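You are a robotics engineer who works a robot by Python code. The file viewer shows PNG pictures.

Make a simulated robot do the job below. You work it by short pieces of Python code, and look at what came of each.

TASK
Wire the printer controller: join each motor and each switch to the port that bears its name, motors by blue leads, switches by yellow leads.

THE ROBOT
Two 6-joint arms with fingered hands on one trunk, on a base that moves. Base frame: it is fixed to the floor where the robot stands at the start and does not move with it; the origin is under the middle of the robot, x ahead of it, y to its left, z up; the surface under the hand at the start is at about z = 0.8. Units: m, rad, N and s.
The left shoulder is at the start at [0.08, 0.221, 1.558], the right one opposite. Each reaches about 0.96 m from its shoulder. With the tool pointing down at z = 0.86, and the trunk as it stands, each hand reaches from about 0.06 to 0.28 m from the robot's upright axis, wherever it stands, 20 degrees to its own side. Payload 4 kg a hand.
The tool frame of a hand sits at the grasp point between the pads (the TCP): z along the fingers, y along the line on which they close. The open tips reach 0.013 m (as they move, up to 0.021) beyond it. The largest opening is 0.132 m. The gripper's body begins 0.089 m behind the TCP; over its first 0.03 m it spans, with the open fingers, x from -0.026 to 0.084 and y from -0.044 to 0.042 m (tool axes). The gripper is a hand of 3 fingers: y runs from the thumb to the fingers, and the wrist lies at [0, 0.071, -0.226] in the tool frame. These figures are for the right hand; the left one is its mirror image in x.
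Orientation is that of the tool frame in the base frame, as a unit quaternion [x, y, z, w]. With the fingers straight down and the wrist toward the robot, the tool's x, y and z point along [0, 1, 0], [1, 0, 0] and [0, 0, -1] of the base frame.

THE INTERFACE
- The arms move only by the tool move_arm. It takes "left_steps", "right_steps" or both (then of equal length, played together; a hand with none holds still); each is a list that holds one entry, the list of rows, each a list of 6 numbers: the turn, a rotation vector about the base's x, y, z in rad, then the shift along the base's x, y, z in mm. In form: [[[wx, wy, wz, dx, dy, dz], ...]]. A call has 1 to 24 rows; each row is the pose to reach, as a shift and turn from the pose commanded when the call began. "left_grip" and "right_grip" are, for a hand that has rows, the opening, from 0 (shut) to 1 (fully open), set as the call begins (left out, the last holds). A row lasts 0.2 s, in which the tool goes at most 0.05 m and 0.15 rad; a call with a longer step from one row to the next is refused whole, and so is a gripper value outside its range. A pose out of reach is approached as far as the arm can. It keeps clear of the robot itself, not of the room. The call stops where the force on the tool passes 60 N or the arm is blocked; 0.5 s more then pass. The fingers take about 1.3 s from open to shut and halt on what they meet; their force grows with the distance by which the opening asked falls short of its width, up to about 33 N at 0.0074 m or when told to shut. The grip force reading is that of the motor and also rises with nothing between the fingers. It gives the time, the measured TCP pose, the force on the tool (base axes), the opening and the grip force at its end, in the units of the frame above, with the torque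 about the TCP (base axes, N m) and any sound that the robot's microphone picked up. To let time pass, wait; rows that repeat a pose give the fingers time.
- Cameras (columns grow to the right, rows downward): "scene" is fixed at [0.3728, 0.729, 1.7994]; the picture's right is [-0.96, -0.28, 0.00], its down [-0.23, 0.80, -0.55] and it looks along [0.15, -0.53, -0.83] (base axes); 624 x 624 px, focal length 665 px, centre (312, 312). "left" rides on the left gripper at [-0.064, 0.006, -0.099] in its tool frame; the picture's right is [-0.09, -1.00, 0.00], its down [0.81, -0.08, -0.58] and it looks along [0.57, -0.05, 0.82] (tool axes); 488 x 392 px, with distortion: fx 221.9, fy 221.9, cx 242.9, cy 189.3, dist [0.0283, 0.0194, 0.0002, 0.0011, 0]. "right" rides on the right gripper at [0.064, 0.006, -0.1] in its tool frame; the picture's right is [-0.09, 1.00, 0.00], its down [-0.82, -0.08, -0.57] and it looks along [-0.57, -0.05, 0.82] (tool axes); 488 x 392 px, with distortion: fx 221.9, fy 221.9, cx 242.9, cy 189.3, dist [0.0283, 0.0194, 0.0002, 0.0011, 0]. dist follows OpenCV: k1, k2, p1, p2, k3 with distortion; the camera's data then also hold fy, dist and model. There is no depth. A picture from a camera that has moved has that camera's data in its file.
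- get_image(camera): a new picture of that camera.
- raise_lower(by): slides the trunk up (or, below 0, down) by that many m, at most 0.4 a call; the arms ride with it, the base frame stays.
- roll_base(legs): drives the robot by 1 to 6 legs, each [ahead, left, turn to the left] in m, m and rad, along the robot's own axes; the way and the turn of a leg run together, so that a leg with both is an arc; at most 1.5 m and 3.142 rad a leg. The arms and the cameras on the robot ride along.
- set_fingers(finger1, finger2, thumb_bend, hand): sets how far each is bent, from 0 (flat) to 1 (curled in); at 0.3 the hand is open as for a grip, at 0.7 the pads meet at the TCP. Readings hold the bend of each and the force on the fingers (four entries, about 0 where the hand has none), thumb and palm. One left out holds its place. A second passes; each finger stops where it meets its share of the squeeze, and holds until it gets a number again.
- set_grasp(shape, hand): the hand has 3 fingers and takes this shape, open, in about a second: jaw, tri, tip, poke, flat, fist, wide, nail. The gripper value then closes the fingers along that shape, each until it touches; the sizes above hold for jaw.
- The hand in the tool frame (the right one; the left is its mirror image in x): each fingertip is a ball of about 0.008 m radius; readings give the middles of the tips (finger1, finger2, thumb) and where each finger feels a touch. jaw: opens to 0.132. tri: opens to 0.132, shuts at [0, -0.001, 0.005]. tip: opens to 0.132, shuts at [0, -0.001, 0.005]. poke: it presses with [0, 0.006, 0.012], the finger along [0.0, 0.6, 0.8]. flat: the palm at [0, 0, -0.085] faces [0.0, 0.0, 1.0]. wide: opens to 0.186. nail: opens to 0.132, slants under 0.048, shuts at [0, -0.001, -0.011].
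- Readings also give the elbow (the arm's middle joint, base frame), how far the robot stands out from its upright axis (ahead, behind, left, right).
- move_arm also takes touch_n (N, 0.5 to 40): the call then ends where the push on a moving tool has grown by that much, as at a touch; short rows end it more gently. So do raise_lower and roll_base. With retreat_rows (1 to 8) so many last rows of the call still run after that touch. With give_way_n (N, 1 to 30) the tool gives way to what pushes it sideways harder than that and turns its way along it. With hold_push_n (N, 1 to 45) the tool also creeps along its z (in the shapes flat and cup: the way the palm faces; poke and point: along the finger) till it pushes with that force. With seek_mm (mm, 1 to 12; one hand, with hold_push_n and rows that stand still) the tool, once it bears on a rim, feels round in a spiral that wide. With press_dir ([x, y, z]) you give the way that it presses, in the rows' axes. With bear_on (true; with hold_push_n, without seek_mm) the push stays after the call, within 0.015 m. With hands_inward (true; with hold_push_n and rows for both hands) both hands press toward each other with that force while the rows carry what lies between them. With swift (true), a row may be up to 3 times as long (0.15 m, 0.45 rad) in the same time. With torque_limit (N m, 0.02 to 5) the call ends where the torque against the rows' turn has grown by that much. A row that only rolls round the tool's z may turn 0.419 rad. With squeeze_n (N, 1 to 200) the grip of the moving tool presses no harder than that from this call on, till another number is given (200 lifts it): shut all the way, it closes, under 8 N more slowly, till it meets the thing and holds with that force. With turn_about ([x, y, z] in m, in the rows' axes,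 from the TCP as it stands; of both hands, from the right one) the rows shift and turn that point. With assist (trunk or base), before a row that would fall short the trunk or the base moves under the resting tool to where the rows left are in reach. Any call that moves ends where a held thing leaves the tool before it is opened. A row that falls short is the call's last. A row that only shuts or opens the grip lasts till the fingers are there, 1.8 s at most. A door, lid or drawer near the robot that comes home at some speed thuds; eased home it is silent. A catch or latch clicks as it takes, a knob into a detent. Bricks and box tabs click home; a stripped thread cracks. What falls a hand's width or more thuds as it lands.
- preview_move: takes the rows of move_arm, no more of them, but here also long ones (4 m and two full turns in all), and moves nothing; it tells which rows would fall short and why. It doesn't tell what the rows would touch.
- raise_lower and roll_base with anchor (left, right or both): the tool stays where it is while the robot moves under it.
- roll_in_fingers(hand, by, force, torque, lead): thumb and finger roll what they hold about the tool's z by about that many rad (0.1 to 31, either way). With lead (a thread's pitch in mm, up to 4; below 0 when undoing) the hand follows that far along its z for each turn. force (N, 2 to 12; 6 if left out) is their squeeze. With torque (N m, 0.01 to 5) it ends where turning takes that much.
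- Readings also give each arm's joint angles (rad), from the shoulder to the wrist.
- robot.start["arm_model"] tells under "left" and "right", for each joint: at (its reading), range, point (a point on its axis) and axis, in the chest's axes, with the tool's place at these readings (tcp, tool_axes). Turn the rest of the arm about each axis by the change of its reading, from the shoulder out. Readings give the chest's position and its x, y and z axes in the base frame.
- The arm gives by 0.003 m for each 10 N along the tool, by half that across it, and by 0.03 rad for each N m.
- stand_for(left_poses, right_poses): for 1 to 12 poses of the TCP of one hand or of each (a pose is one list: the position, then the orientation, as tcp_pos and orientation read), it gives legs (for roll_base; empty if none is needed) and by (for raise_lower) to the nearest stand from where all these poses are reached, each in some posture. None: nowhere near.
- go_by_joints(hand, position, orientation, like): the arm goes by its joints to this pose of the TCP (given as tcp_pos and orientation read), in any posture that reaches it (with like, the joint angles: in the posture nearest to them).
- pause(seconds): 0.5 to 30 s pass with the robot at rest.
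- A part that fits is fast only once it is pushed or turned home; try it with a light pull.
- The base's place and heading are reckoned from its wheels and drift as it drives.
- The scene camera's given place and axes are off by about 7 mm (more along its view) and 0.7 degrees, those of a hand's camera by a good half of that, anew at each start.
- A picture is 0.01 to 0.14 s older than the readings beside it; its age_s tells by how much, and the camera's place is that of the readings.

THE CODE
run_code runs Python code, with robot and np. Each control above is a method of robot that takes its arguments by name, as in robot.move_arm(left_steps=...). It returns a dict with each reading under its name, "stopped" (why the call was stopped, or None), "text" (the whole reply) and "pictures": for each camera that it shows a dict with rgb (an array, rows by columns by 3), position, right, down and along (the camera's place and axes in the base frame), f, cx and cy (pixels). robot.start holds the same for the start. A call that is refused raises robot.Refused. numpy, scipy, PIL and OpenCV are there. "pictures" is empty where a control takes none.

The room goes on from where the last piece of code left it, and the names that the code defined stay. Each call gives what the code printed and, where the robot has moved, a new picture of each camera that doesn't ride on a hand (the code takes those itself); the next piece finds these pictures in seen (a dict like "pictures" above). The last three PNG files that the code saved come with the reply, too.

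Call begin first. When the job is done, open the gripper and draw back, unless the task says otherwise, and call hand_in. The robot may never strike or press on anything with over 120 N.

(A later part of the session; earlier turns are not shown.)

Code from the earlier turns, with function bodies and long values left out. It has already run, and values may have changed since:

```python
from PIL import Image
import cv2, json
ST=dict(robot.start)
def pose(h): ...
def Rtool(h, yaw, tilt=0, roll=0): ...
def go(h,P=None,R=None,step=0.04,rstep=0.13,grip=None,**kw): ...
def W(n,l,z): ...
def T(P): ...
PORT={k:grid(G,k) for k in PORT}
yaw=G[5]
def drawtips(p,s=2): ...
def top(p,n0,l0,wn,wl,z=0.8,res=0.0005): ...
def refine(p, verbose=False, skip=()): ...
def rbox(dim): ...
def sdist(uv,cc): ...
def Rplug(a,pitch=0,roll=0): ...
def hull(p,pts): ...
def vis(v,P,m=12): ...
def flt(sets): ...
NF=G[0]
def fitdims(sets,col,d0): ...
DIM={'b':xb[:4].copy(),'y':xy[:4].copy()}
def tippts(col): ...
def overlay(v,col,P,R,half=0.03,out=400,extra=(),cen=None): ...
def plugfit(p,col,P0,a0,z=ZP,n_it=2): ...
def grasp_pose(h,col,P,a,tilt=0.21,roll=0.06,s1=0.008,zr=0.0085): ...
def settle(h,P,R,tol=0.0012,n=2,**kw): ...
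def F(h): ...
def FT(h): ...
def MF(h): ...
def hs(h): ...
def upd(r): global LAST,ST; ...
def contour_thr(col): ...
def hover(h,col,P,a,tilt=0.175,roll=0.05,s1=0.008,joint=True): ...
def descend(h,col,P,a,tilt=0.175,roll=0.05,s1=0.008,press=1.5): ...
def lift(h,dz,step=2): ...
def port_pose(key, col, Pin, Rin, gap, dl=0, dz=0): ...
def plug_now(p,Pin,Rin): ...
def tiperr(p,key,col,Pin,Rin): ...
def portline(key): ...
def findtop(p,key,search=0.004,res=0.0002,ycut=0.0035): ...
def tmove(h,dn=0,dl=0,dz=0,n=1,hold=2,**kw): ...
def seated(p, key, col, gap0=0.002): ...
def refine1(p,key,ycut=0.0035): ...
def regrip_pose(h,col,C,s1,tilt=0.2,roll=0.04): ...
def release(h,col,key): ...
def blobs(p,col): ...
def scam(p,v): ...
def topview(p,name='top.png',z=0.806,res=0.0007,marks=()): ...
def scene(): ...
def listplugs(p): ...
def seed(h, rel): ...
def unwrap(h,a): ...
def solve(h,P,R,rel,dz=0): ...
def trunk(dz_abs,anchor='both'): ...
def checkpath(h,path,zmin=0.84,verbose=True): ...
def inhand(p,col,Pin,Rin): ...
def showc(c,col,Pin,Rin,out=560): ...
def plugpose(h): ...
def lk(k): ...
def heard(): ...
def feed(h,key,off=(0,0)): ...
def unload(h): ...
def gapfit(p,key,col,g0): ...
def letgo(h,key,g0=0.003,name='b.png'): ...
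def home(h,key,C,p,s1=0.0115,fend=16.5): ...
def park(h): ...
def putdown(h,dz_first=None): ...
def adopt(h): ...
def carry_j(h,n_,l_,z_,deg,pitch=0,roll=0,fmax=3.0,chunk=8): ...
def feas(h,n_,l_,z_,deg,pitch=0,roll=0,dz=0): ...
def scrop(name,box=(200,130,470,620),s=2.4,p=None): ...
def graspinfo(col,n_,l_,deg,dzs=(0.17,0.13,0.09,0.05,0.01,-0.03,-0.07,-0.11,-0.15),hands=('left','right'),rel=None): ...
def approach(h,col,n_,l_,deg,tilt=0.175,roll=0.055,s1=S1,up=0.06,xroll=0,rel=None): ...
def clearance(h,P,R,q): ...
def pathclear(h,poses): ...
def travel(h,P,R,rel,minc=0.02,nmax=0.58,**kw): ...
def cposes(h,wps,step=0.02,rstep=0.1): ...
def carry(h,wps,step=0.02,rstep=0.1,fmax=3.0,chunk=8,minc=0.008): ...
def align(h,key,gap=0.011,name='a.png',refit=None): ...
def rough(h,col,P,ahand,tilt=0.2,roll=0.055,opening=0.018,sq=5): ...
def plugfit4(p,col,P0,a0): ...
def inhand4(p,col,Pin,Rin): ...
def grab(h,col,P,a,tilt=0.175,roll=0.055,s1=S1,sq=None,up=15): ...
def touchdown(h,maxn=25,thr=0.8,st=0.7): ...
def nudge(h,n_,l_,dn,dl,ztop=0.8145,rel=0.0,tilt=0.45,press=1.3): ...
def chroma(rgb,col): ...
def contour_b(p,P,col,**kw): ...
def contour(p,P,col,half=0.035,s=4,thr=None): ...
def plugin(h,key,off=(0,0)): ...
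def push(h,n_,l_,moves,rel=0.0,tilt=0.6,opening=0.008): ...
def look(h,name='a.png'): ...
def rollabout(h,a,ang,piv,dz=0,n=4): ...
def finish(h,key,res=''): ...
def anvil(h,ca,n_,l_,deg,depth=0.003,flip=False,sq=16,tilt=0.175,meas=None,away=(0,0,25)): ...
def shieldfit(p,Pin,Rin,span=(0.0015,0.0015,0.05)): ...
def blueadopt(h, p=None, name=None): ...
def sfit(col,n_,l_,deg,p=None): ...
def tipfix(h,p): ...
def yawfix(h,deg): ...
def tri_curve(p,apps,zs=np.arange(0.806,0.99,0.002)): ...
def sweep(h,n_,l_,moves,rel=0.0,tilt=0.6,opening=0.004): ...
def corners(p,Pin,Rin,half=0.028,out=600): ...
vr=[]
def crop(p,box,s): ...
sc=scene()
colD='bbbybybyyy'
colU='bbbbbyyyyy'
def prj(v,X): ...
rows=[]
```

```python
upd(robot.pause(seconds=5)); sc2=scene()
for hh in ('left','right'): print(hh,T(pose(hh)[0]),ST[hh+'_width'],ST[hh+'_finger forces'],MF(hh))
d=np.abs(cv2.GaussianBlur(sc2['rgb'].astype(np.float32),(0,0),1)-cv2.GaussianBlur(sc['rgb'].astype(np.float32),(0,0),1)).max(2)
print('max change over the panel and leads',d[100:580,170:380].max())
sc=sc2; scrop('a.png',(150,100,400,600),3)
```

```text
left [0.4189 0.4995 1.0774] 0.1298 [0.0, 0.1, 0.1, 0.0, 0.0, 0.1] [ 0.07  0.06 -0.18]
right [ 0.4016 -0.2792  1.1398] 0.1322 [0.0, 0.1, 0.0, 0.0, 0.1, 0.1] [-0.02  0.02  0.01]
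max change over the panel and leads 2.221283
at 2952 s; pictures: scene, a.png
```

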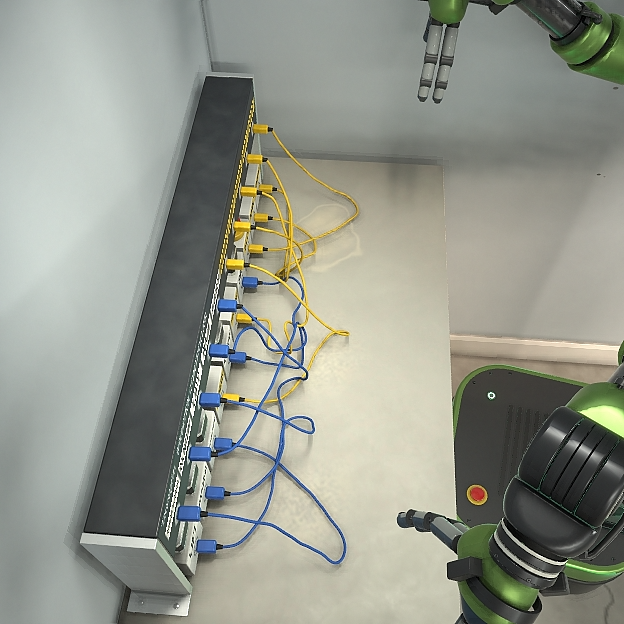

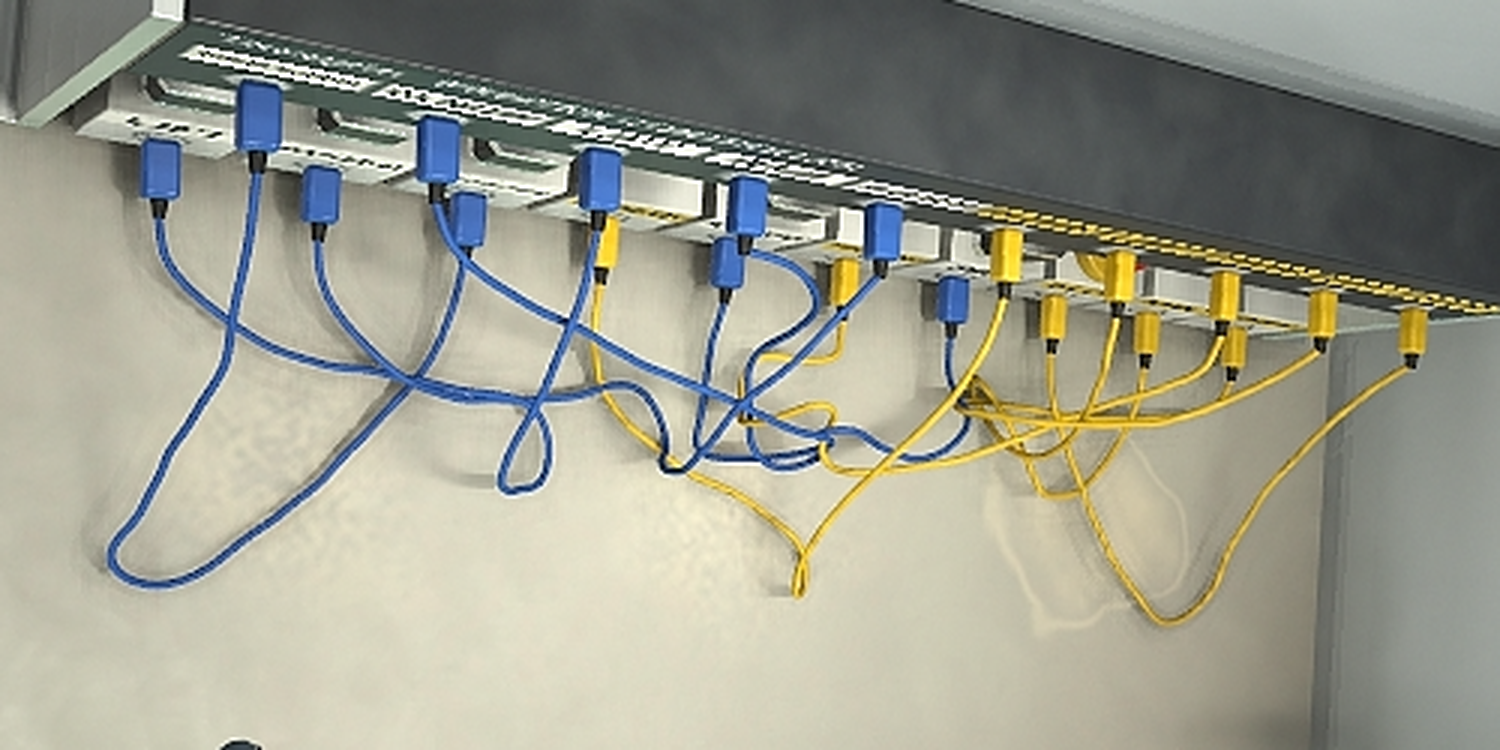

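Request:
hand_in()

```text
Handed in.
```

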